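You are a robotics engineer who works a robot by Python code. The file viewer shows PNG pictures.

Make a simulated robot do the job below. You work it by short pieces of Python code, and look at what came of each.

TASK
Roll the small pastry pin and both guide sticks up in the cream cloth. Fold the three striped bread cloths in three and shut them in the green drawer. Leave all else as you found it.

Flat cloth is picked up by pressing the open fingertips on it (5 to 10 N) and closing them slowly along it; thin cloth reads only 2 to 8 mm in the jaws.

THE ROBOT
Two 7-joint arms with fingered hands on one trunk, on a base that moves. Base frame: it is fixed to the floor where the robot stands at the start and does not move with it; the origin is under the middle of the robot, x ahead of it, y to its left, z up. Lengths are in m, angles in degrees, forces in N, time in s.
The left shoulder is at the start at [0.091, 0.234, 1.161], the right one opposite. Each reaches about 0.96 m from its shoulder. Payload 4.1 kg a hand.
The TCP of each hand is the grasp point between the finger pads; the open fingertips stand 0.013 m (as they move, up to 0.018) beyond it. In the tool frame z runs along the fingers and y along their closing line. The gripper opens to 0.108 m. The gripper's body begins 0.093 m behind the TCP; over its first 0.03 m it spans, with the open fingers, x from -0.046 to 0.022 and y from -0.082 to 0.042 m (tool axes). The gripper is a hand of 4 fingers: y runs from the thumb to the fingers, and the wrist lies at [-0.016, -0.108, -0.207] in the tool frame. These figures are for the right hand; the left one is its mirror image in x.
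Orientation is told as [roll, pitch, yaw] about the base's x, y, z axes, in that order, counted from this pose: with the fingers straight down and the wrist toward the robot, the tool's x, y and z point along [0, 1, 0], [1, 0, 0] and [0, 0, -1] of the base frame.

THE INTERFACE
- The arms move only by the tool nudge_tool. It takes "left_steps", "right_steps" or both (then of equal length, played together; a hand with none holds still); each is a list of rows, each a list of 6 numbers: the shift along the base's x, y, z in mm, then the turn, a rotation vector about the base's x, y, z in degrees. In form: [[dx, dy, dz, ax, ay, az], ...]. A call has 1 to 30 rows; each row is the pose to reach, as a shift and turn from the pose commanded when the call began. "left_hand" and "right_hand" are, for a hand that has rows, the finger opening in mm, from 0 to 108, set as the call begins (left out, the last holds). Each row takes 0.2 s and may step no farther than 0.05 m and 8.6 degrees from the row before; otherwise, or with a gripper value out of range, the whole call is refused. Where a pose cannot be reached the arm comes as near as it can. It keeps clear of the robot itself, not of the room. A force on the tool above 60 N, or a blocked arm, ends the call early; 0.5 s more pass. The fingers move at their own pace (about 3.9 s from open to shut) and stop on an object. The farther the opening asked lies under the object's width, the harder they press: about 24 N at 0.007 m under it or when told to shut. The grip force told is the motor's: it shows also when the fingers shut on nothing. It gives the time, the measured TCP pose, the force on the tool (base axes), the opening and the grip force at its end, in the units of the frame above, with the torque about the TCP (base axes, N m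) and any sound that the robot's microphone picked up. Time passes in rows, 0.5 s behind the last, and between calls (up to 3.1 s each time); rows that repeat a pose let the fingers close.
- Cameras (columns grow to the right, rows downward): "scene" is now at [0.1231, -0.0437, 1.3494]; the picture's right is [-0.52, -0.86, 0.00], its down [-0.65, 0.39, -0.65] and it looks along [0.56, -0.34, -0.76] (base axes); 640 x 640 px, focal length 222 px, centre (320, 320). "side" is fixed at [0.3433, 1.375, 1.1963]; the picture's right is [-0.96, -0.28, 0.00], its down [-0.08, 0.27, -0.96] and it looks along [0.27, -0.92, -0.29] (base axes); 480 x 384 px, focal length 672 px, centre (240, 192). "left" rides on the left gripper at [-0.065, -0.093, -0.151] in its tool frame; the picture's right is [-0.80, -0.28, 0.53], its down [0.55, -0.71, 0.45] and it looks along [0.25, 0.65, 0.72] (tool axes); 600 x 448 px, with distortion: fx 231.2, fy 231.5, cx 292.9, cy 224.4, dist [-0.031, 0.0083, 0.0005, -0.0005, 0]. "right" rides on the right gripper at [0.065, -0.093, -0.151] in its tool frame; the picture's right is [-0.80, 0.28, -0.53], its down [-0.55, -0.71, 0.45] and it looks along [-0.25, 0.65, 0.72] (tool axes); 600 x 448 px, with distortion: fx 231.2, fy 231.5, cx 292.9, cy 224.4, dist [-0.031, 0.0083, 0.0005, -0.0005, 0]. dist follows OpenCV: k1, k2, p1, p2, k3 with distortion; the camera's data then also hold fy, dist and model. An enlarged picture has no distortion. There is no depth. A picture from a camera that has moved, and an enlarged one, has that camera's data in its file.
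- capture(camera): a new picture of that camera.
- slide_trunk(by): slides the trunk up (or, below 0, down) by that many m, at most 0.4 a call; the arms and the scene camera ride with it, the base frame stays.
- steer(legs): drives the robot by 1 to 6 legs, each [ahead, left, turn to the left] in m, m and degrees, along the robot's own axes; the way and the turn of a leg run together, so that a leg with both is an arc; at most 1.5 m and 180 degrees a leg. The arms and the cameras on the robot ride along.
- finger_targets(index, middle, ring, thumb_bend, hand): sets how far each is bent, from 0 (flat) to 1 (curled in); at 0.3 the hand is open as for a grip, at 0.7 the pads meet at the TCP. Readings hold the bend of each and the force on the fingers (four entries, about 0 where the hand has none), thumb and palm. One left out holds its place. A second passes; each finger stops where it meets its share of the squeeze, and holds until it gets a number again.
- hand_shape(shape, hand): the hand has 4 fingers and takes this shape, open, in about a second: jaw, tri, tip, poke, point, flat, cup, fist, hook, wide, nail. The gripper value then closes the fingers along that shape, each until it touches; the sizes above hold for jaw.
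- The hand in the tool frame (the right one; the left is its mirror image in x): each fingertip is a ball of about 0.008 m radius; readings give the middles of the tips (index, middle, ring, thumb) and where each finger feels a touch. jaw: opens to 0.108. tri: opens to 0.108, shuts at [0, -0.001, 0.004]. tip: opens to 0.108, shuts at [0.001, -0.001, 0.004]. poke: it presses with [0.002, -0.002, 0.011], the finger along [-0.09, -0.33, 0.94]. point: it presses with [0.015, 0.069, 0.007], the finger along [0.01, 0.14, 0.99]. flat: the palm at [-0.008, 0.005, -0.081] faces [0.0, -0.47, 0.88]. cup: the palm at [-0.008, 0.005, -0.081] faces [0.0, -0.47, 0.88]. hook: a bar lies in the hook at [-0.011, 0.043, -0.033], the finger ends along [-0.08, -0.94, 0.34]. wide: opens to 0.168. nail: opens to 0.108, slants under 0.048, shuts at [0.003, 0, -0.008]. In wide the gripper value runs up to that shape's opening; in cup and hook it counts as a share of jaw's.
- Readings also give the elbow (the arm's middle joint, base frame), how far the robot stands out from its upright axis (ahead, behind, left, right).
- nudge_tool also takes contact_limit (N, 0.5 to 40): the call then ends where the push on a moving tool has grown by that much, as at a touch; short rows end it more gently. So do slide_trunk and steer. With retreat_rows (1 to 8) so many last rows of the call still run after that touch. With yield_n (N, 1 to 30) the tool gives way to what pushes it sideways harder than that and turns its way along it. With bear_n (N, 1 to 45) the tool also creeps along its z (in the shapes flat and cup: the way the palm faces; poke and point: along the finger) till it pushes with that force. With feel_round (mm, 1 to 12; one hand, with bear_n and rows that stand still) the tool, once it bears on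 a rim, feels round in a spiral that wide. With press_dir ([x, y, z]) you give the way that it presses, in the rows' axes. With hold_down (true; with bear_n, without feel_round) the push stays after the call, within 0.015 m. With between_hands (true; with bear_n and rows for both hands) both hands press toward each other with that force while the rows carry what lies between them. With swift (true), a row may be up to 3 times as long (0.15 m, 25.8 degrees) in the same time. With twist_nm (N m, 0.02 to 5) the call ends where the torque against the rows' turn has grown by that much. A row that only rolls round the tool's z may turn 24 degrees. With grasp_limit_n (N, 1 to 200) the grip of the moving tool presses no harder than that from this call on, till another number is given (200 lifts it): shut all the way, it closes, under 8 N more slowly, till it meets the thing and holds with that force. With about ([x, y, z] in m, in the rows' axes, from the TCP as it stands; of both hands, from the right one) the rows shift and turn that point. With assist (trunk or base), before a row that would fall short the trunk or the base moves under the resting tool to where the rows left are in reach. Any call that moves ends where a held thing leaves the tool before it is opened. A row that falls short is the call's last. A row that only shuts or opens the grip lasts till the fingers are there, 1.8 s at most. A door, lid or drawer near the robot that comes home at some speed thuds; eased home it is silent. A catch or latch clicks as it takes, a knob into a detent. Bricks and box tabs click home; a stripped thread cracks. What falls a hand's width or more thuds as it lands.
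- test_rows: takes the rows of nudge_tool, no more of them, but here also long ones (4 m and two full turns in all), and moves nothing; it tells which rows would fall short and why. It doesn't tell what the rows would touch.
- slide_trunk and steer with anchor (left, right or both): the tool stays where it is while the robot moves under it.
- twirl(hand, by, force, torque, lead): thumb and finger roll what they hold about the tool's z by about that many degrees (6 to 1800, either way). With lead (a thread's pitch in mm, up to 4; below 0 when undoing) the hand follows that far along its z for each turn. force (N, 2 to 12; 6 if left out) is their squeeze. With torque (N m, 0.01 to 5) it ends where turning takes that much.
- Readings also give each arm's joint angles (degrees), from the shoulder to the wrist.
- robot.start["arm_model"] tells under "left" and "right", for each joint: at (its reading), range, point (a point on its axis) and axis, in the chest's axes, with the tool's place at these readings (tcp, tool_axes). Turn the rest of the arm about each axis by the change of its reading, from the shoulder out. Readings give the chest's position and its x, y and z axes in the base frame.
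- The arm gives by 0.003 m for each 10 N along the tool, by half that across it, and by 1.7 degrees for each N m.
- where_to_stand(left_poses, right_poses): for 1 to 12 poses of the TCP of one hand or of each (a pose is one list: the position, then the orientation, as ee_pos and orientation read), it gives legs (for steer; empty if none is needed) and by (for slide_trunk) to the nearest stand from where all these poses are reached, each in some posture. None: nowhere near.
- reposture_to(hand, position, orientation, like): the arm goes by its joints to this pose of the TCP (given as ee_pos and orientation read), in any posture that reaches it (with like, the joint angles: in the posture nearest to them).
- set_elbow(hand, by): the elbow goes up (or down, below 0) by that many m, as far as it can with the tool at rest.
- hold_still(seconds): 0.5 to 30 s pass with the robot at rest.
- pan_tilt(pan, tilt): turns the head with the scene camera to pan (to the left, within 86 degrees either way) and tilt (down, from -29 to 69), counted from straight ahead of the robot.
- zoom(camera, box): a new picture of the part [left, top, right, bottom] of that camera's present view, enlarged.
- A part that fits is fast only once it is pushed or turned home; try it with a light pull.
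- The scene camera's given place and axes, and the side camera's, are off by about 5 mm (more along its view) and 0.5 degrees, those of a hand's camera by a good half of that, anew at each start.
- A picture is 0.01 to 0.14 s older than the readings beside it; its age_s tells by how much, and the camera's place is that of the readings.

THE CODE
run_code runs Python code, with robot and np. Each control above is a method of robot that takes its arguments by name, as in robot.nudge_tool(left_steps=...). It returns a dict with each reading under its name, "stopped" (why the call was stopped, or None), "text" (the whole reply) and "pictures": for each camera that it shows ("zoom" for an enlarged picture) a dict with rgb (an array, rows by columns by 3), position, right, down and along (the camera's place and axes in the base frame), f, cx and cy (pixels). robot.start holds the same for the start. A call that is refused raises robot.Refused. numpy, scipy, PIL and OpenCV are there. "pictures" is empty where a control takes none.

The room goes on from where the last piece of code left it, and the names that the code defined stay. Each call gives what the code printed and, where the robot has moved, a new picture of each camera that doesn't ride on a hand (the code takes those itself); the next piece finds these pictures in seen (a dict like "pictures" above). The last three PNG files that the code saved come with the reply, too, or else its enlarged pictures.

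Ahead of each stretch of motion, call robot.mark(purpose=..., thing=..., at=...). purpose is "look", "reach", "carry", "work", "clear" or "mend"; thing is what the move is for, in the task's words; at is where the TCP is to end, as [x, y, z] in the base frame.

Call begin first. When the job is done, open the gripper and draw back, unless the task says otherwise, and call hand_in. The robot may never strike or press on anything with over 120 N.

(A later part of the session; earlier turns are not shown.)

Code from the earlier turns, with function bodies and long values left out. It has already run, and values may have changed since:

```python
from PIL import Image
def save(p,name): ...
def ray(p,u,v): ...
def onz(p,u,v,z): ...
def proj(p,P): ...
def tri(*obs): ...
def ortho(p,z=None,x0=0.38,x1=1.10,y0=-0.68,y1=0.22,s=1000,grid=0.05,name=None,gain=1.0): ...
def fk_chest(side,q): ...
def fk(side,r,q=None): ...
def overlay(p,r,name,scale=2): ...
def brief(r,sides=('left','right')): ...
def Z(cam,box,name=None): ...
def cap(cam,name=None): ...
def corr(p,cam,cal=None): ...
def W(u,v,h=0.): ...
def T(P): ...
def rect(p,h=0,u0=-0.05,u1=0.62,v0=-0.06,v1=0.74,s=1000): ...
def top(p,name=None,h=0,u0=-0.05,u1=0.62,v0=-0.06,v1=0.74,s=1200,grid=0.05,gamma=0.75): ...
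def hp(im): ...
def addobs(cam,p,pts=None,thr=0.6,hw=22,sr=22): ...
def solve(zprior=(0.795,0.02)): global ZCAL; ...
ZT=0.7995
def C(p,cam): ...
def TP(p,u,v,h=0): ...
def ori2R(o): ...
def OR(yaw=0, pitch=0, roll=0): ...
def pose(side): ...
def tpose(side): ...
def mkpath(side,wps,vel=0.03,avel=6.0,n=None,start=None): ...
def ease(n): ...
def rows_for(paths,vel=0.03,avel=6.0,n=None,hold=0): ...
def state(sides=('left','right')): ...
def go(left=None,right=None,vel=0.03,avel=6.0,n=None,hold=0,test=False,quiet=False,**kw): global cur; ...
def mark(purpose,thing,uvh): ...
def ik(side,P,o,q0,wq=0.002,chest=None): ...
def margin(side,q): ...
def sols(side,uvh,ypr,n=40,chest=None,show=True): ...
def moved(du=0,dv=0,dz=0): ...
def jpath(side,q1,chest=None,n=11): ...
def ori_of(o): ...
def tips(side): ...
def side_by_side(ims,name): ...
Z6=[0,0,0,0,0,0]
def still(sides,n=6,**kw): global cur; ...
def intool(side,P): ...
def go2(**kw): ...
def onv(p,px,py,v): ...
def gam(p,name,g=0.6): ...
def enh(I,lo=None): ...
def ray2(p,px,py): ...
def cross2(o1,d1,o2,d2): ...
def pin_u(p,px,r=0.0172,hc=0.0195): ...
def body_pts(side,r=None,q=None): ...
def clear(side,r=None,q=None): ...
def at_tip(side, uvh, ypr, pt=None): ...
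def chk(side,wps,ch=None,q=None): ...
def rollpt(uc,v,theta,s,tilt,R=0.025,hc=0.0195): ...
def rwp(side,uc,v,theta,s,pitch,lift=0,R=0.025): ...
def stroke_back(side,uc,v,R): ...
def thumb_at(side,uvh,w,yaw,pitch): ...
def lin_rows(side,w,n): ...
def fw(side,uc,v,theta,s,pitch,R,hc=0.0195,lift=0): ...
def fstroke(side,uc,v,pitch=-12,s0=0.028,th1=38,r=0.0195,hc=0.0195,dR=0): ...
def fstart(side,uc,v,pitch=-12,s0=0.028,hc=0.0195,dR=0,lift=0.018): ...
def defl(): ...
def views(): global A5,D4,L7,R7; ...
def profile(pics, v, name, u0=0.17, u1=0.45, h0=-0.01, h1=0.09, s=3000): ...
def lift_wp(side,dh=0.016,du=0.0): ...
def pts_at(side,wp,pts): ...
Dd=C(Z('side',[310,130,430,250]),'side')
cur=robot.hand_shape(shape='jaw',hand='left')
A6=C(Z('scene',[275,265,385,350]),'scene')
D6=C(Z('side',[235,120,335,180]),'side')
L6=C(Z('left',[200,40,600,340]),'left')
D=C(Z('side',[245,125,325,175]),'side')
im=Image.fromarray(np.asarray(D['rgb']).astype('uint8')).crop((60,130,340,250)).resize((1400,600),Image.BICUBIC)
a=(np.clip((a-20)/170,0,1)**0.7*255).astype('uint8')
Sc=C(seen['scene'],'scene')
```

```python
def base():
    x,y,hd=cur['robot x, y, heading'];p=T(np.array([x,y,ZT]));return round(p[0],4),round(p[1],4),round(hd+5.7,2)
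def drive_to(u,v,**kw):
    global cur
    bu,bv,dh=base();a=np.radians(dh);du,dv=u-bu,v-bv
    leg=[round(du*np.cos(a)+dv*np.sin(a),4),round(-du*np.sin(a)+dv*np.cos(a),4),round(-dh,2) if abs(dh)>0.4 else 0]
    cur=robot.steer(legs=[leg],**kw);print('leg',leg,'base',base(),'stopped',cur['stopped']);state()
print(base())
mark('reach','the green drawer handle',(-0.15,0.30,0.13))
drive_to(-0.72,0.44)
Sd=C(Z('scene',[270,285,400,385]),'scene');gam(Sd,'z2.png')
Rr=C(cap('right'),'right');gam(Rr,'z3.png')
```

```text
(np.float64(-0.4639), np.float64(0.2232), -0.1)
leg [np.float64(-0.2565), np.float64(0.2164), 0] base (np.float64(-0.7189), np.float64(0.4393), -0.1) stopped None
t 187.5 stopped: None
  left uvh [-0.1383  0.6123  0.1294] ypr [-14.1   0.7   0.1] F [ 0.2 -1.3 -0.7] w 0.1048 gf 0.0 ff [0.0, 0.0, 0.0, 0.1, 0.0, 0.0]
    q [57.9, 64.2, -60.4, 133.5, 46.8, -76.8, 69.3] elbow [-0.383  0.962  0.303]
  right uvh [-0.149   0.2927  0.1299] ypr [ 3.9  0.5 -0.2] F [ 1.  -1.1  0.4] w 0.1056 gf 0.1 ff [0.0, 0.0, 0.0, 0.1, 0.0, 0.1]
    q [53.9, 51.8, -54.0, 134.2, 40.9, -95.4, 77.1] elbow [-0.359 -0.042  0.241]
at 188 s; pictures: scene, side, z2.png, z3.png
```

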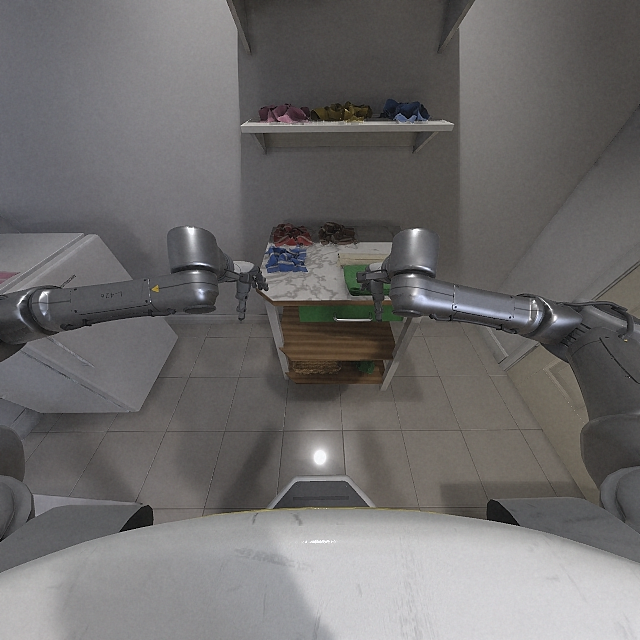

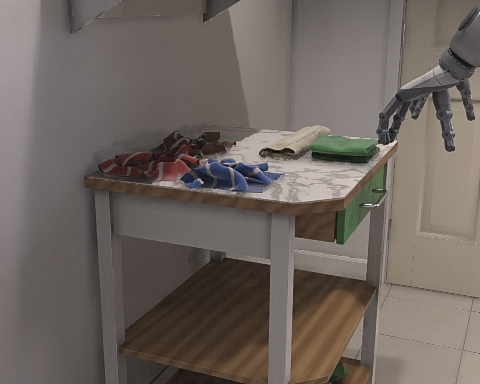

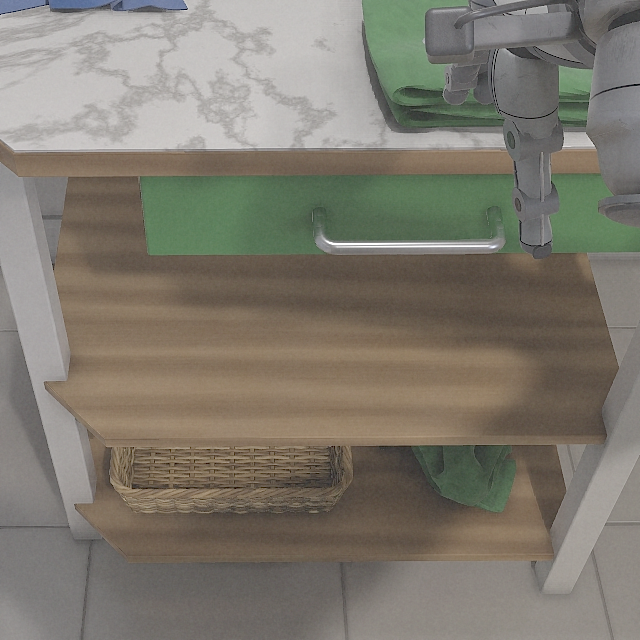

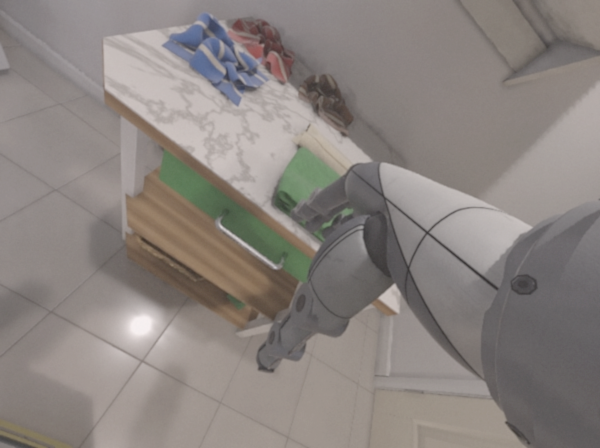

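```python
for nm,a,b,c in[('Lbend',(323,243),(260,243),(219,227)),('Rbend',(497,243),(292,199),(277,266))]:
    X,e=tri((Sd,*a),(Dd,*b),(Rr,*c));print(nm,T(X).round(4),e)
BAR=np.array([-0.0255,0.300,-0.082])
PB=-60;zt=np.array([np.sin(np.radians(60)),0,-0.5])
pre=tuple(BAR-0.05*zt+[0,-0.008,0])+(0,PB,0)
mark('reach','the green drawer handle',BAR)
go2(right=[(-0.14,0.292,0.03,2,-30,0),pre],right_hand=46,vel=0.03,avel=7)
print(tips('right'))
D6=C(Z('side',[340,130,460,250]),'side');gam(D6,'z1.png');Rr=C(Z('right',[150,100,450,324]),'right');gam(Rr,'z3.png')
```

```text
Lbend [-0.023   0.368  -0.0804] [0.0034, 0.0013, 0.0031]
Rbend [-0.0222  0.2369 -0.0815] [0.0026, 0.0007, 0.0023]
t 190.0 stopped: None
  right uvh [-0.0688  0.2919 -0.0579] ypr [  0.1 -60.1   0.1] F [-2.2 -0.8 -1.4] w 0.0466 gf 0.1 ff [0.0, 0.0, 0.0, 0.1, 0.1, 0.1]
    q [27.9, 36.9, -72.1, 85.7, -70.0, -66.4, 123.5] elbow [-0.462  0.005  0.07 ]
  >> ["right joints allow a turn about the tool's z of: [130.0, -150.0]"]
[[-0.0498  0.3014 -0.0332]
 [-0.0499  0.2814 -0.0333]
 [-0.0533  0.2628 -0.0303]
 [-0.0818  0.289  -0.0868]]
at 190 s; pictures: scene, side, z1.png, z3.png
```

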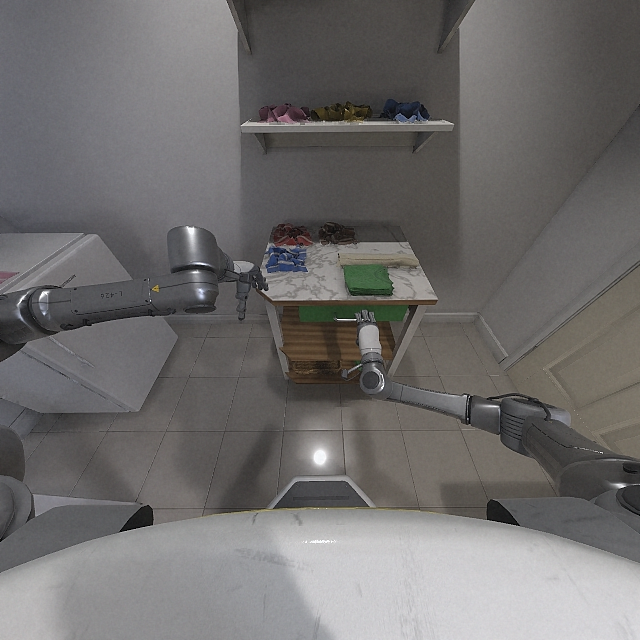

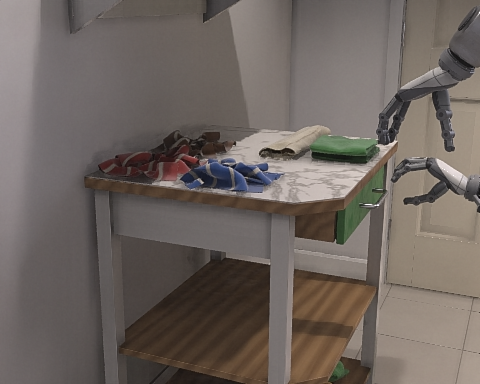

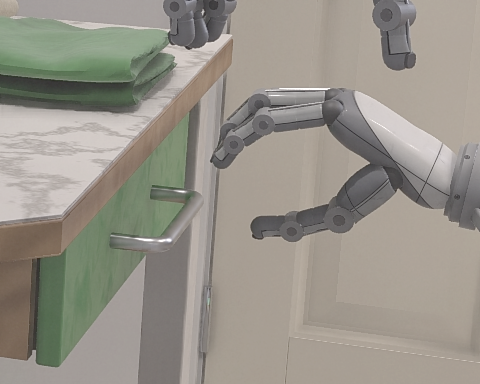

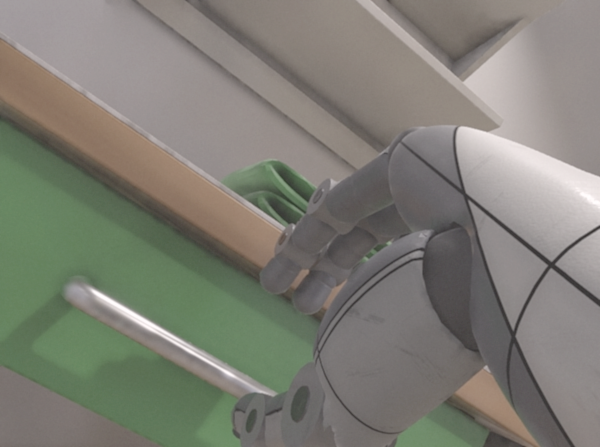

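```python
g=tuple(BAR+0.011*zt+[0,0.006,0.001])+(0,PB,0)
go2(right=[g],vel=0.015,contact_limit=10)
still(['right'],n=3,right_hand=0,grasp_limit_n=25)
print(tips('right'),cur['right_touch'])
D6=C(Z('side',[340,150,440,230]),'side');gam(D6,'z1.png')
```

```text
t 192.8 stopped: None
  right uvh [-0.0162  0.3055 -0.086 ] ypr [  0. -60.   0.] F [-1.9 -0.5 -2.4] w 0.0462 gf 0.0 ff [0.1, 1.4, 0.0, 0.0, 0.0, 0.0]
    q [32.5, 30.8, -72.9, 71.2, -70.6, -63.1, 130.6] elbow [-0.43   0.047  0.066]
  >> ["right joints allow a turn about the tool's z of: [120.0, -150.0]"]
t 195.9 stopped: None
  right uvh [-0.012   0.3045 -0.0897] ypr [  0.1 -59.7  -0.1] F [ 8.4 -1.4 -2. ] w 0.0 gf 24.3 ff [15.0, 0.1, 2.7, 0.0, 21.7, 0.0]
    q [32.7, 30.7, -72.9, 70.4, -70.6, -62.7, 131.1] elbow [-0.429  0.048  0.066]
[[-0.0081  0.313  -0.0889]
 [-0.0099  0.295  -0.0917]
 [-0.0106  0.2766 -0.0854]
 [-0.014   0.3057 -0.0972]] [[0.0091, 0.0031, -0.0055], None, [-0.0282, 0.0033, -0.0057], [0.0, -0.005, -0.0058]]
at 196 s; pictures: scene, side, z1.png
```

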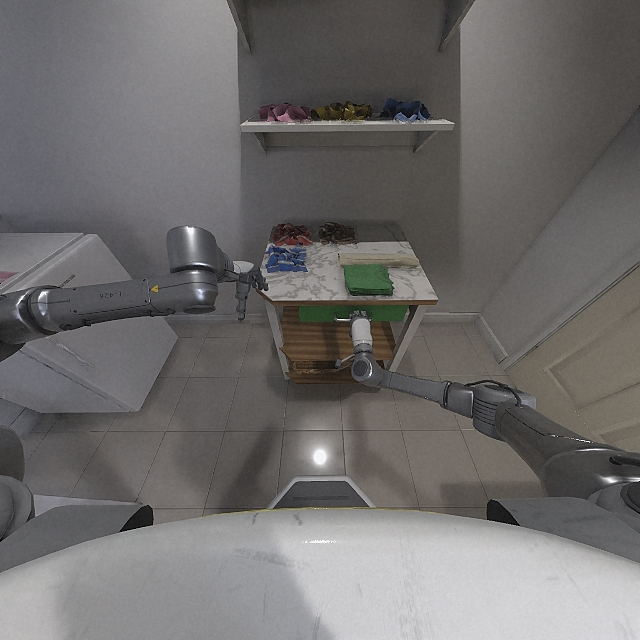

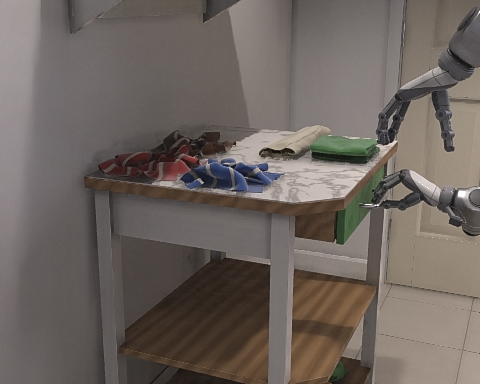

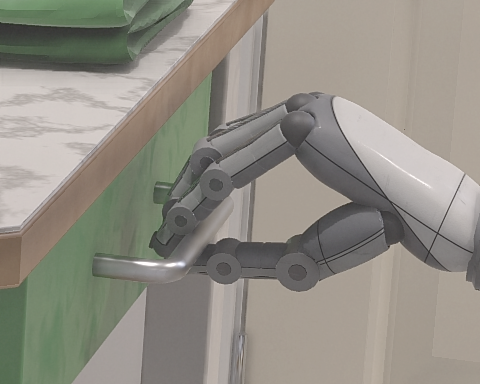

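```python
p,e=tpose('right');print(p)
mark('work','pull the green drawer open',(p[0]-0.20,p[1],p[2]))
go2(right=[(p[0]-0.20,p[1],p[2]+0.002)],vel=0.016,yield_n=6)
Sd=C(Z('scene',[275,270,435,400]),'scene');gam(Sd,'z2.png');D6=C(Z('side',[310,130,480,266]),'side');gam(D6,'z1.png')
```

```text
[-0.012   0.3045 -0.0897]
t 199.2 stopped: None
  right uvh [-0.2113  0.3073 -0.09  ] ypr [ -0.4 -62.   -0. ] F [12.5  0.7 -4.4] w 0.0 gf 24.2 ff [15.3, 6.5, 3.0, 0.0, 21.3, 0.0]
    q [14.0, 36.2, -75.1, 93.8, -83.2, -76.6, 120.5] elbow [-0.551 -0.001  0.031]
  >> ["right joints allow a turn about the tool's z of: [120.0, -280.0]"]
at 199 s; pictures: scene, side, z2.png, z1.png
```

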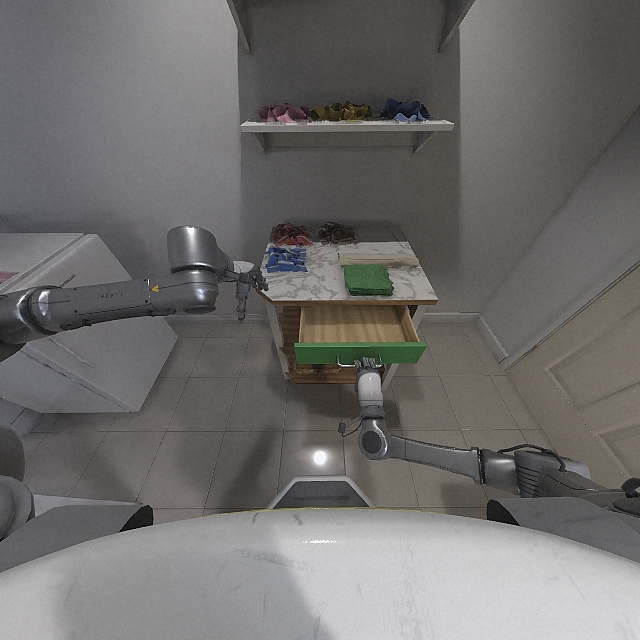

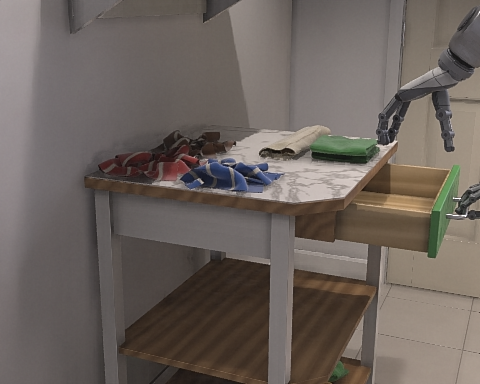

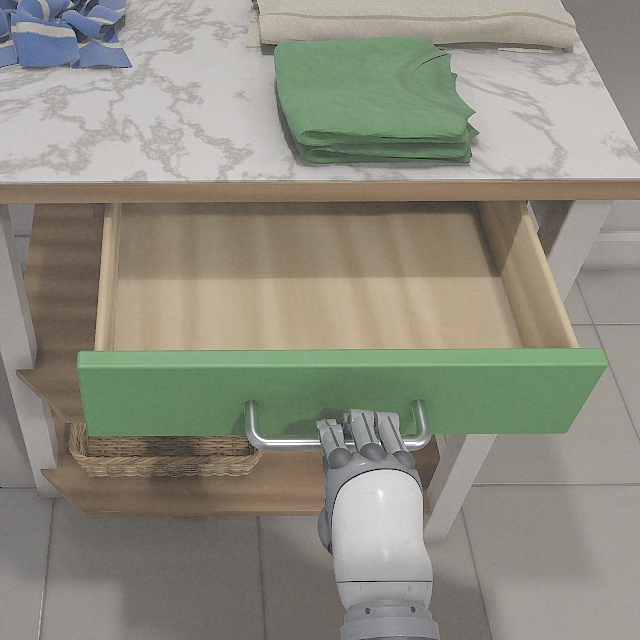

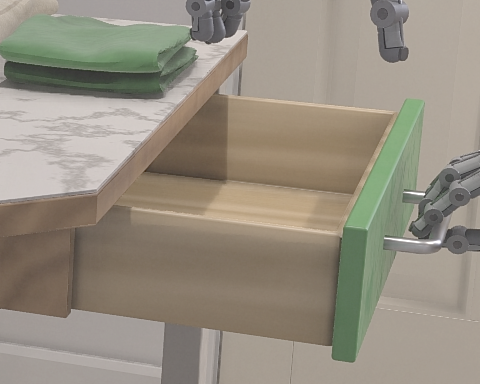

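```python
for nm,a,b in[('front top L',(79,352),(345,226)),('front top R',(603,349),(405,100)),('box top R front',(572,348),(391,112))]:
    X,e=tri((Sd,*a),(D6,*b));print(nm,T(X).round(4),e)
print('R wall foot',[onv(D6,*px,v) for v in(0.11,0.115) for px in[(150,172),(350,195)]])
for h in(-0.11,-0.115,-0.12): print(h,[TP(Sd,*px,h)[:2].tolist() for px in[(122,215),(300,213),(478,211),(114,348),(522,346)]])
Sd2=C(Z('scene',[290,295,420,335]),'scene');gam(Sd2,'z2.png');Lc=C(cap('left'),'left');gam(Lc,'z1.png');Rr=C(cap('right'),'right');gam(Rr,'z3.png')
```

```text
front top L [-0.1651  0.5135 -0.0303] [0.0017, 0.0017]
front top R [-0.1699  0.0927 -0.0312] [0.0013, 0.0013]
box top R front [-0.1608  0.112  -0.0399] [0.0025, 0.0025]
R wall foot [array([ 0.0621,  0.11  , -0.1206]), array([-0.1284,  0.11  , -0.1226]), array([ 0.0611,  0.115 , -0.1191]), array([-0.1288,  0.115 , -0.1212])]
-0.11 [[0.0638, 0.4896], [0.0631, 0.3041], [0.0624, 0.1182], [-0.1061, 0.4923], [-0.1108, 0.1194]]
-0.115 [[0.0687, 0.49], [0.068, 0.3031], [0.0673, 0.1158], [-0.1025, 0.4927], [-0.1073, 0.117]]
-0.12 [[0.0736, 0.4903], [0.0729, 0.3021], [0.0722, 0.1134], [-0.0989, 0.4931], [-0.1037, 0.1146]]
at 199 s; pictures: z2.png, z1.png, z3.png
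```

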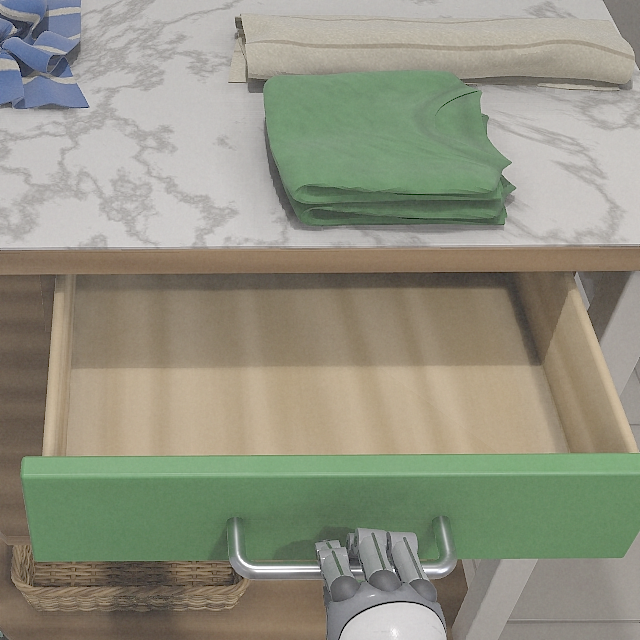

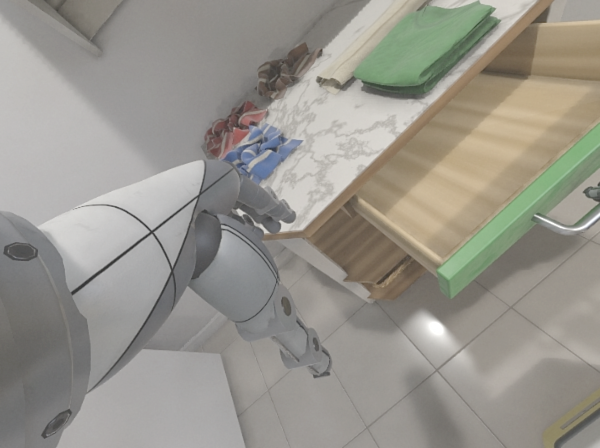

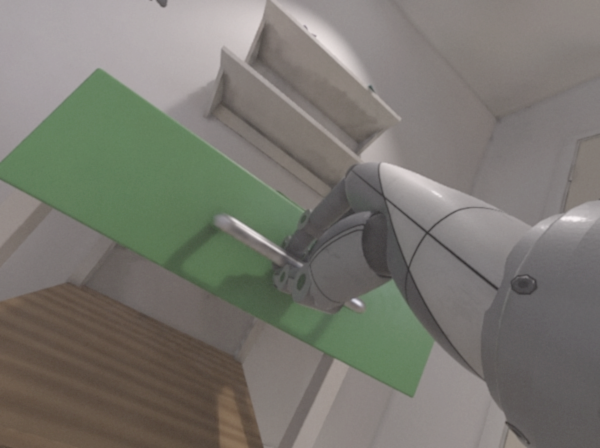

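```python
p,e=tpose('right')
mark('work','pull the green drawer open',(p[0]-0.10,p[1],p[2]))
go2(right=[(p[0]-0.10,p[1],p[2]+0.002)],vel=0.016,yield_n=6,contact_limit=10)
Sd=C(Z('scene',[275,270,455,420]),'scene');gam(Sd,'z2.png');Lc=C(cap('left'),'left');gam(Lc,'z1.png')
```

```text
t 203.8 stopped: None
  right uvh [-0.3111  0.3086 -0.0897] ypr [ -1.6 -62.    0.6] F [13.1 -0.  -6.4] w 0.0 gf 24.3 ff [13.2, 7.0, 3.3, 0.1, 22.9, 0.1]
    q [4.7, 37.2, -78.2, 100.3, -91.2, -82.4, 117.4] elbow [-0.615 -0.009  0.023]
  >> ["right joints allow a turn about the tool's z of: [120.0, -280.0]"]
at 204 s; pictures: scene, side, z2.png, z1.png
```

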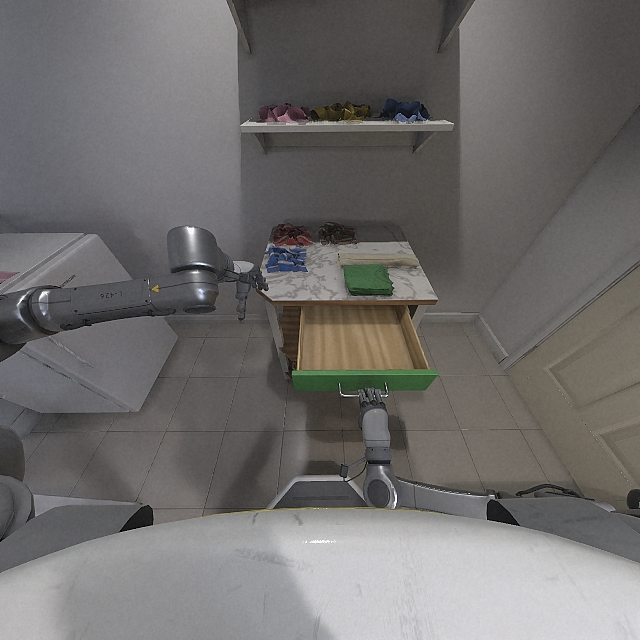

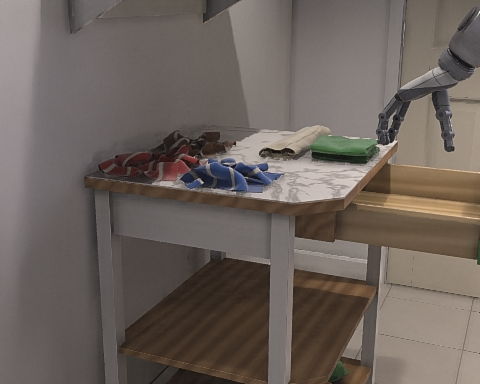

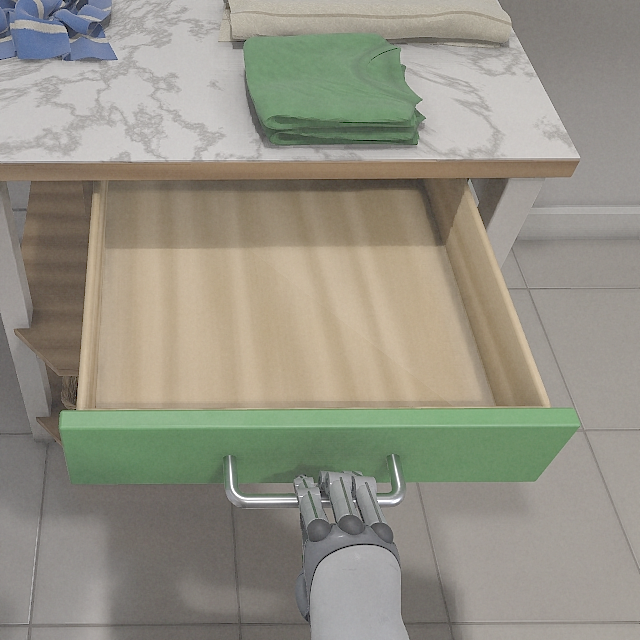

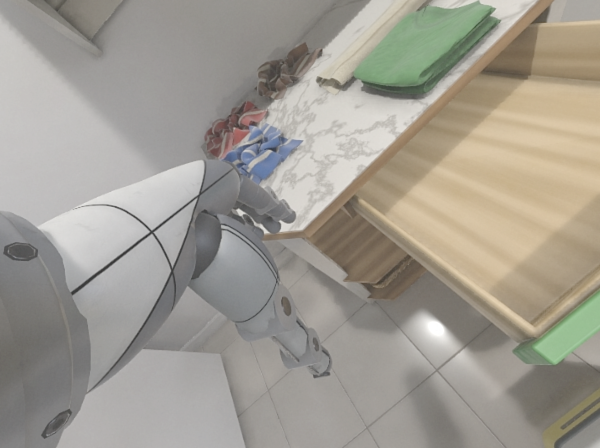

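```python
S1=C(Z('scene',[255,215,335,285]),'scene');gam(S1,'z1.png')
D1=C(Z('side',[175,145,290,205]),'side');gam(D1,'z2.png')
L1=C(Z('left',[190,90,330,195]),'left');gam(L1,'z3.png')
```

```text
at 204 s; pictures: z1.png, z2.png, z3.png
```

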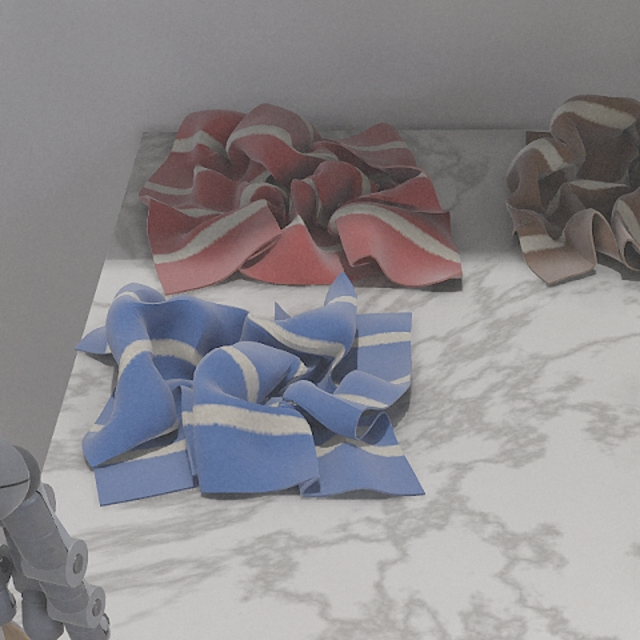

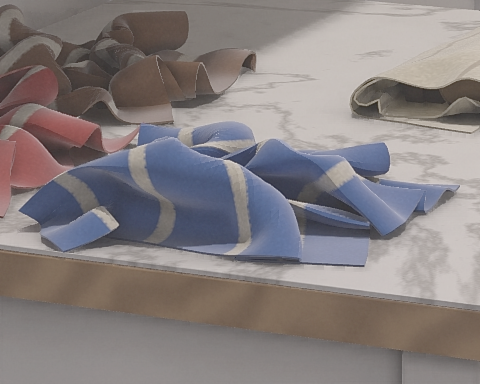

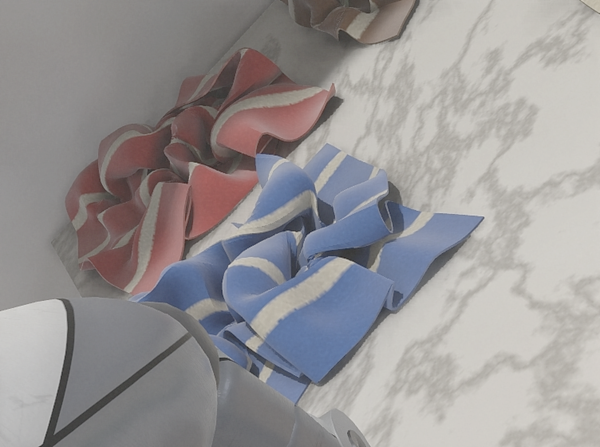

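```python
a=top(S1,None,h=0.002,u0=0.10,u1=0.40,v0=0.42,v1=0.72,s=2400,grid=0.02);b=top(L1,None,h=0.002,u0=0.10,u1=0.40,v0=0.42,v1=0.72,s=2400,grid=0.02)
I=Image.new('RGB',(a.size[0]*2,a.size[1]));I.paste(a,(0,0));I.paste(b,(a.size[0],0));I.save('z1.png')
print(T(tri((S1,425,494),(D1,460,186),(L1,484,217))[0]),T(tri((S1,99,505),(D1,366,265))[0]))
print(TP(S1,425,494,0.002),TP(L1,484,217,0.002),TP(S1,99,505,0.002),TP(D1,366,265,0.002))
```

```text
[0.16751304 0.47639284 0.0032    ] [0.16230963 0.64129137 0.0046    ]
[0.1655 0.4757 0.002 ] [0.1644 0.4778 0.002 ] [0.1597 0.6413 0.002 ] [0.1709 0.6235 0.002 ]
at 204 s; pictures: z1.png
```

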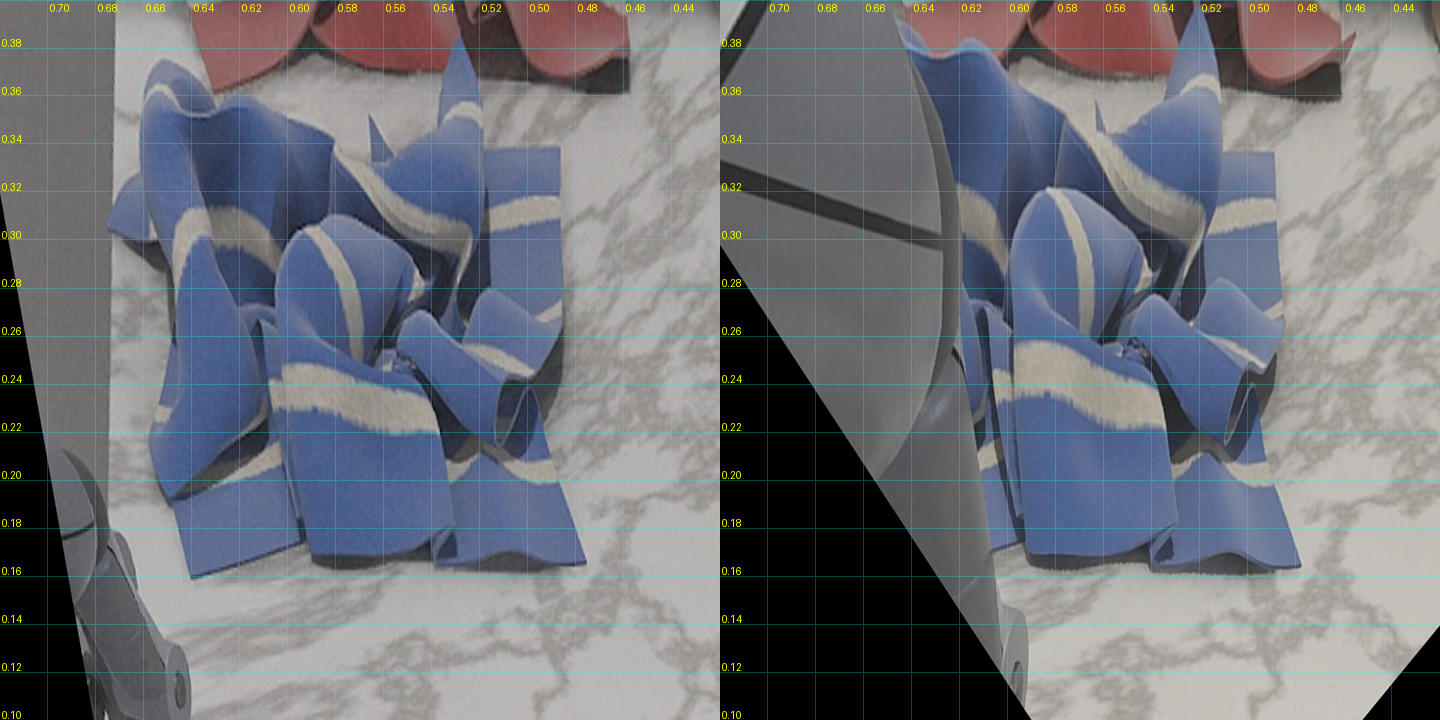

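```python
p,o=pose('right')
JT={s:np.array(cur[s+'_fingertips']) for s in('left','right')};print(JT)
def jtip(side,opening,i):
    # jaw fingertip centres in the tool frame at a given opening (m)
    op=np.array([[0.009,0.061,0.004],[-0.01,0.062,0.004],[-0.028,0.062,0],[-0.007,-0.061,0.002]]);sh=np.array([[0.009,0.008,0.004],[-0.01,0.008,0.004],[-0.028,0.008,0],[0.001,-0.009,0.003]])
    t=sh[i]+(op[i]-sh[i])*opening/0.108
    return t*np.array([-1,1,1]) if side=='left' else t
def th_wp(side,uvh,ypr,op=0.042): return at_tip(side,uvh,ypr,jtip(side,op,3))
bu,bv,_=base()
ch=moved(-0.57-bu,0.50-bv,0)
ql=chk('left',[th_wp('left',(0.172,0.634,0.10),(-20,-28,0)),th_wp('left',(0.172,0.634,0.01),(-20,-28,0)),th_wp('left',(0.10,0.64,0.01),(-20,-28,0)),th_wp('left',(0.10,0.64,0.01),(-20,-1.5,0)),(0.26,0.62,0.27,-15,0,0),(0.05,0.62,0.02,-15,0,0)],ch)
qr=chk('right',[(0.0,0.42,0.1,20,-28,0),th_wp('right',(0.174,0.487,0.10),(20,-28,0)),th_wp('right',(0.174,0.487,0.01),(20,-28,0)),th_wp('right',(0.10,0.445,0.01),(20,-28,0)),th_wp('right',(0.10,0.445,0.01),(20,-1.5,0)),(0.26,0.42,0.27,15,0,0),(0.05,0.42,0.02,15,0,0)],ch,q=np.array([40,40,-65,110,0,-75,80.]))
```

```text
{'left': array([[-0.0099,  0.0608,  0.0041],
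       [ 0.0094,  0.0615,  0.0051],
       [ 0.0281,  0.0619,  0.0005],
       [ 0.0072, -0.0624,  0.0022]]), 'right': array([[ 0.0067,  0.0044,  0.004 ],
       [-0.0122, -0.0001,  0.0033],
       [-0.028 ,  0.0048,  0.0003],
       [ 0.0006, -0.007 ,  0.0027]])}
[  0.194   0.624   0.116 -20.    -28.      0.   ] err 0.00 [ 51.  48. -59. 103.  13. -46.  64.] m 41.0 elb [-0.2   0.96  0.21] left | wrist low [0.   0.68 0.13] | fore low [-0.02  0.69  0.14] | cam low [0.01 0.6  0.18]
[ 1.94e-01  6.24e-01  2.60e-02 -2.00e+01 -2.80e+01  0.00e+00] err 0.00 [ 43.  42. -58.  94.   3. -39.  65.] m 50.0 elb [-0.23  0.94  0.15] left | wrist low [0.   0.68 0.04] | fore low [0.01 0.7  0.14] | cam low [0.01 0.6  0.09]
[ 1.22e-01  6.30e-01  2.60e-02 -2.00e+01 -2.80e+01  0.00e+00] err 0.00 [ 36.  46. -57. 108.  -2. -45.  67.] m 36.0 elb [-0.27  0.97  0.14] left | wrist low [-0.01  0.69  0.16] | cam low [-0.01  0.63  0.11]
[ 1.27e-01  6.28e-01  1.30e-02 -2.00e+01 -1.50e+00  0.00e+00] err 0.00 [ 52.  45. -62. 104.  37. -63.  52.] m 40.0 elb [-0.19  0.94  0.2 ] left | wrist low [-0.    0.66  0.14] | fore low [-0.01  0.67  0.14] | cam low [-0.01  0.59  0.14]
[  0.26   0.62   0.27 -15.     0.     0.  ] err 0.01 [ 82.  37. -53.  73.  62. -76.  35.] m 39.0 elb [-0.11  0.84  0.36] left | wrist low [0.09 0.61 0.4 ] | fore low [0.05 0.69 0.37] | cam low [0.13 0.57 0.4 ]
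[  0.05   0.62   0.02 -15.     0.     0.  ] err 0.01 [ 45.  45. -57. 118.  30. -77.  60.] m 26.0 elb [-0.22  0.95  0.17] left | wrist low [-0.01  0.67  0.2 ]
[  0.     0.42   0.1   20.   -28.     0.  ] err 0.00 [ 40.  48. -65. 134.  -5. -71.  74.] m 10.0 elb [-0.26  0.02  0.16] right
[  0.196   0.497   0.116  20.    -28.      0.   ] err 0.00 [ 58.  33. -64.  96.   9. -54.  69.] m 48.0 elb [-0.16  0.13  0.2 ] right | wrist low [0.03 0.42 0.17] | fore low [-0.02  0.25  0.19] | cam low [0.02 0.52 0.18]
[ 1.96e-01  4.97e-01  2.60e-02  2.00e+01 -2.80e+01  0.00e+00] err 0.00 [ 51.  29. -65.  87.  -2. -46.  71.] m 52.0 elb [-0.18  0.15  0.15] right | wrist low [0.03 0.41 0.08] | fore low [-0.01  0.32  0.13] | cam low [0.02 0.52 0.09]
[ 1.22e-01  4.55e-01  2.60e-02  2.00e+01 -2.80e+01  0.00e+00] err 0.00 [ 43.  37. -65. 104.  -6. -53.  73.] m 40.0 elb [-0.22  0.08  0.13] right | wrist low [-0.    0.36  0.16] | fore low [-0.02  0.31  0.16] | cam low [-0.01  0.45  0.11]
[ 1.27e-01  4.57e-01  1.30e-02  2.00e+01 -1.50e+00  0.00e+00] err 0.00 [ 57.  35. -65.  99.  34. -66.  57.] m 45.0 elb [-0.16  0.12  0.2 ] right | wrist low [-0.    0.4   0.15] | fore low [-0.01  0.31  0.17] | cam low [-0.01  0.5   0.14]
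[ 0.26  0.42  0.27 15.    0.    0.  ] err 0.01 [ 84.  32. -53.  70.  60. -77.  36.] m 38.0 elb [-0.1   0.19  0.36] right | wrist low [0.13 0.4  0.41] | fore low [0.01 0.25 0.34] | cam low [0.13 0.47 0.4 ]
[ 0.05  0.42  0.02 15.    0.    0.  ] err 0.00 [ 48.  39. -60. 116.  29. -80.  62.] m 28.0 elb [-0.21  0.08  0.16] right | wrist low [-0.01  0.35  0.2 ] | fore low [-0.01  0.32  0.19]
at 204 s; pictures: none, as the robot has not moved
```

```python
p,e=tpose('right')
mark('clear','the green drawer handle',(-0.335,0.31,-0.03))
cur=robot.nudge_tool(right_steps=[Z6],left_steps=[Z6],right_hand=42,left_hand=42);state()
print(tips('right'))
Sd=C(Z('scene',[275,270,455,420]),'scene');gam(Sd,'z2.png')
```

```text
t 207.1 stopped: None
  left uvh [-0.1378  0.6119  0.1291] ypr [-14.1   0.7   0.1] F [-0.1 -1.  -0.8] w 0.042 gf 0.0 ff [0.1, 0.1, 0.0, 0.0, 0.0, 0.0]
    q [57.9, 64.1, -60.4, 133.2, 46.9, -76.7, 69.1] elbow [-0.383  0.962  0.303]
  right uvh [-0.3089  0.3088 -0.092 ] ypr [ -1.5 -61.9   0.6] F [-2.4 -2.7 -1.4] w 0.0437 gf 0.1 ff [0.7, 0.1, 0.1, 0.0, 0.1, 0.0]
    q [4.9, 37.0, -78.0, 99.6, -90.9, -82.1, 117.8] elbow [-0.613 -0.008  0.023]
[[-0.2922  0.3167 -0.0687]
 [-0.2928  0.2986 -0.0691]
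 [-0.2957  0.2797 -0.0661]
 [-0.3201  0.3073 -0.12  ]]
at 207 s; pictures: scene, side, z2.png
```

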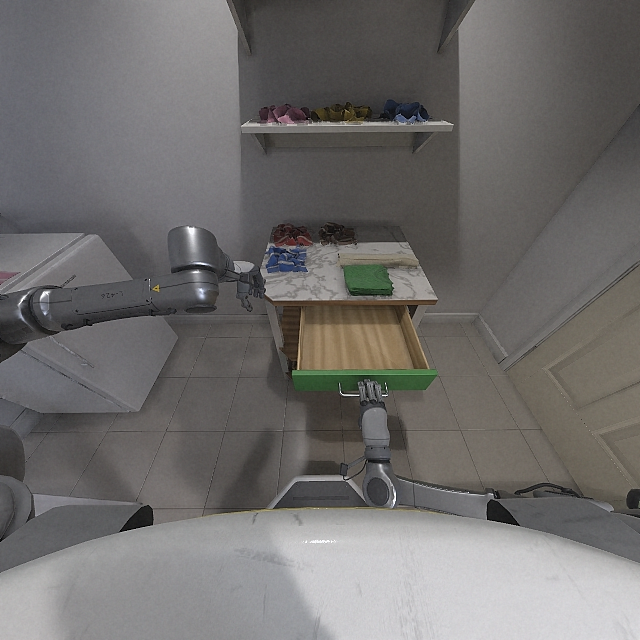

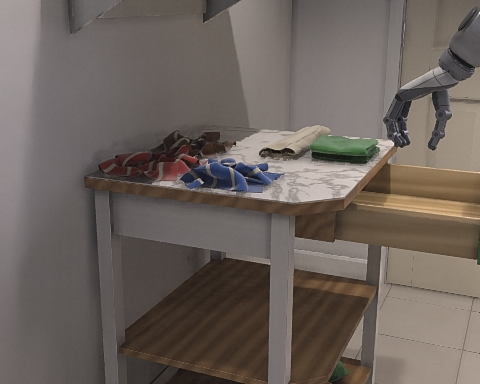

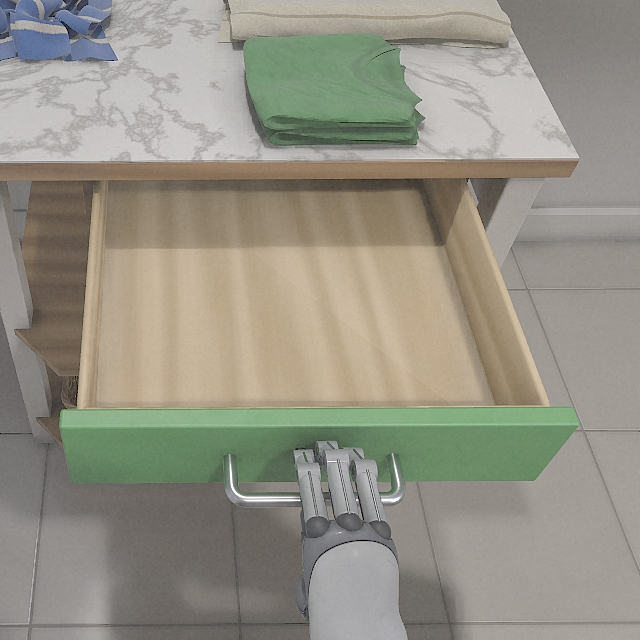

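```python
mark('reach','the blue striped cloth',(0.185,0.50,0.11))
wr=[(-0.333,0.309,-0.078,-1,-61,0),(-0.338,0.309,-0.035,0,-56,0),(-0.28,0.32,0.05,6,-42,0),(-0.12,0.38,0.11,15,-30,0),(0.036,0.436,0.11,20,-28,0)]
wl=[(-0.05,0.595,0.125,-17,-12,0),(0.036,0.563,0.11,-20,-28,0)]
go2(left=wl,right=wr,vel=0.03,avel=6)
clear('left');clear('right')
drive_to(-0.57,0.50)
L1=C(Z('left',[150,110,400,297]),'left');gam(L1,'z1.png');R1=C(Z('right',[200,110,450,297]),'right');gam(R1,'z2.png')
```

```text
t 212.0 stopped: None
  left uvh [0.0361 0.5637 0.1099] ypr [-20.  -28.    0.1] F [-1.1 -1.3 -1. ] w 0.0412 gf 0.0 ff [0.0, 0.0, 0.0, 0.0, 0.0, 0.1]
    q [49.3, 48.1, -57.7, 104.9, 11.8, -47.1, 64.1] elbow [-0.362  0.9    0.203]
  right uvh [0.0298 0.4349 0.1158] ypr [ 19.9 -28.1  -0.3] F [-0.8 -1.3 -0.4] w 0.0435 gf 0.1 ff [0.0, 0.1, 0.0, 0.0, 0.0, 0.0]
    q [52.2, 29.9, -56.5, 100.0, 6.4, -59.0, 61.4] elbow [-0.325  0.078  0.162]
  >> ["left joints allow a turn about the tool's z of: [340.0, -70.0]", "right joints allow a turn about the tool's z of: [70.0, -60.0]"]
left
right
leg [np.float64(0.1488), np.float64(0.061), 0] base (np.float64(-0.5665), np.float64(0.4983), -0.4) stopped None
t 214.0 stopped: None
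  left uvh [0.1889 0.6236 0.109 ] ypr [-20.  -27.9   0. ] F [-0.7 -0.9  0.3] w 0.0412 gf 0.1 ff [0.1, 0.1, 0.0, 0.0, 0.1, 0.1]
    q [49.3, 48.1, -57.7, 104.9, 11.9, -47.0, 64.1] elbow [-0.209  0.961  0.202]
  right uvh [0.1825 0.495  0.115 ] ypr [ 19.9 -28.1  -0.3] F [-0.4 -1.3 -0.7] w 0.0435 gf 0.1 ff [0.0, 0.1, 0.0, 0.0, 0.0, 0.0]
    q [52.2, 29.9, -56.5, 99.9, 6.4, -59.0, 61.4] elbow [-0.174  0.137  0.162]
at 214 s; pictures: scene, side, z1.png, z2.png
```

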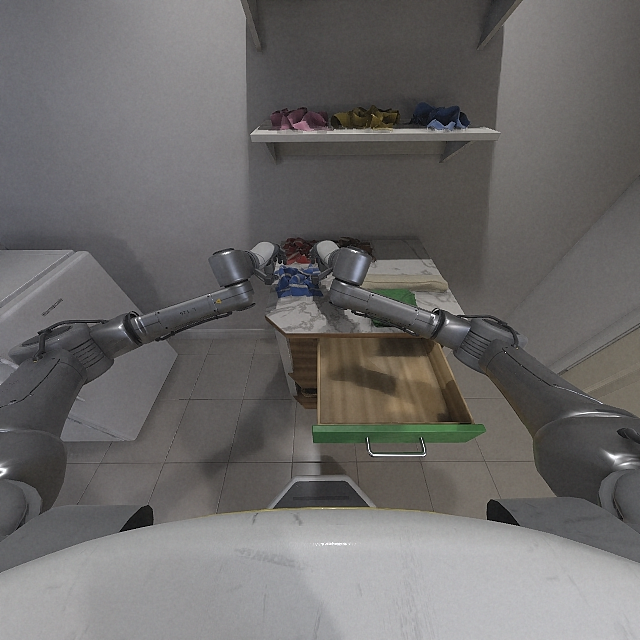

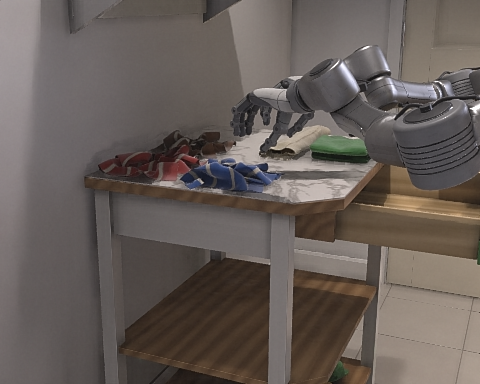

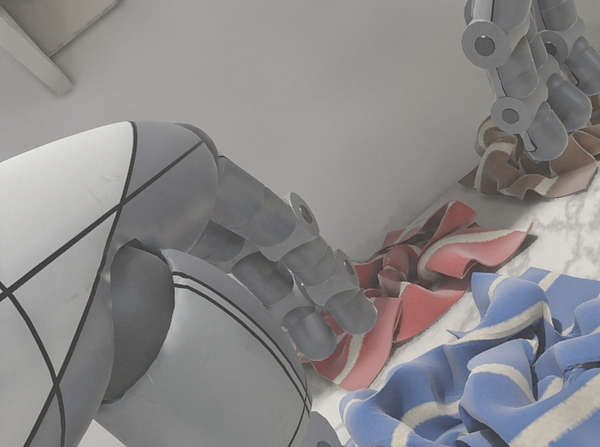

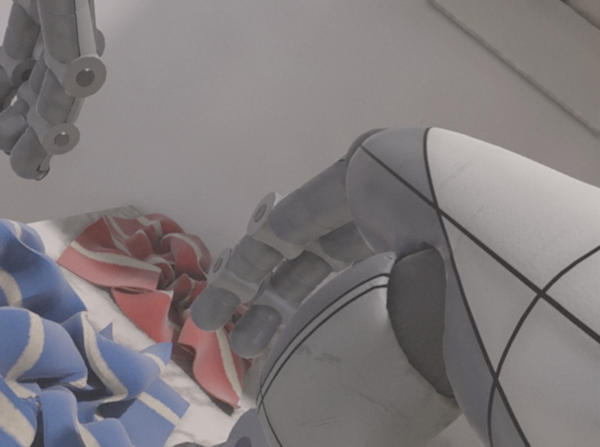

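```python
def th_now(side,uvh,ypr): return at_tip(side,uvh,ypr,cur[side+'_fingertips'][3])
wl=th_now('left',(0.172,0.633,0.018),(-20,-28,0));wr=th_now('right',(0.175,0.488,0.018),(20,-28,0))
chk('right',[wr]);chk('left',[wl])
mark('reach','front corners of the blue striped cloth',wr)
go2(left=[wl],right=[wr],vel=0.02)
print(tips('left'),tips('right'));clear('right');clear('left')
L1=C(Z('left',[230,200,480,387]),'left');gam(L1,'z1.png');R1=C(Z('right',[120,200,370,387]),'right');gam(R1,'z2.png');D1=C(Z('side',[200,130,310,205]),'side');gam(D1,'z3.png')
```

```text
[  0.198   0.498   0.035  20.    -28.      0.   ] err 0.00 [ 47.  26. -58.  89.  -1. -48.  63.] m 49.0 elb [-0.19  0.16  0.13] right | wrist low [0.03 0.42 0.09] | fore low [-0.02  0.34  0.12] | cam low [0.03 0.49 0.1 ]
[  0.195   0.623   0.034 -20.    -28.      0.   ] err 0.00 [ 43.  42. -58.  96.   4. -40.  65.] m 48.0 elb [-0.22  0.94  0.15] left | wrist low [0.   0.68 0.05] | fore low [0.01 0.7  0.15] | cam low [0.01 0.6  0.1 ]
t 215.8 stopped: None
  left uvh [0.1936 0.6227 0.0349] ypr [-20.  -28.    0.1] F [-1.7 -0.5  0. ] w 0.0412 gf 0.1 ff [0.0, 0.0, 0.1, 0.1, 0.1, 0.0]
    q [42.8, 42.6, -57.0, 96.8, 3.8, -40.5, 64.0] elbow [-0.227  0.941  0.153]
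  right uvh [0.197  0.4978 0.0357] ypr [ 19.8 -28.2  -0.3] F [ 0.4 -1.7  1. ] w 0.0435 gf 0.0 ff [0.0, 0.0, 0.0, 0.1, 0.0, 0.0]
    q [47.4, 25.8, -58.3, 89.3, -1.3, -49.1, 63.5] elbow [-0.192  0.156  0.126]
  >> ["left joints allow a turn about the tool's z of: [330.0, -60.0]", "right joints allow a turn about the tool's z of: [60.0, -160.0]"]
[[0.2176 0.6044 0.0445]
 [0.2234 0.6225 0.0456]
 [0.2283 0.6399 0.0477]
 [0.1709 0.633  0.0185]] [[0.2201 0.515  0.0466]
 [0.2251 0.4974 0.0458]
 [0.231  0.4795 0.0499]
 [0.1743 0.4876 0.0186]]
right | wrist low [0.03 0.43 0.1 ] | fore low [-0.    0.32  0.13] | cam low [0.01 0.53 0.1 ]
left | wrist low [-0.    0.68  0.05] | fore low [0.   0.7  0.15] | cam low [0.01 0.6  0.1 ]
at 216 s; pictures: scene, side, z1.png, z2.png, z3.png
```

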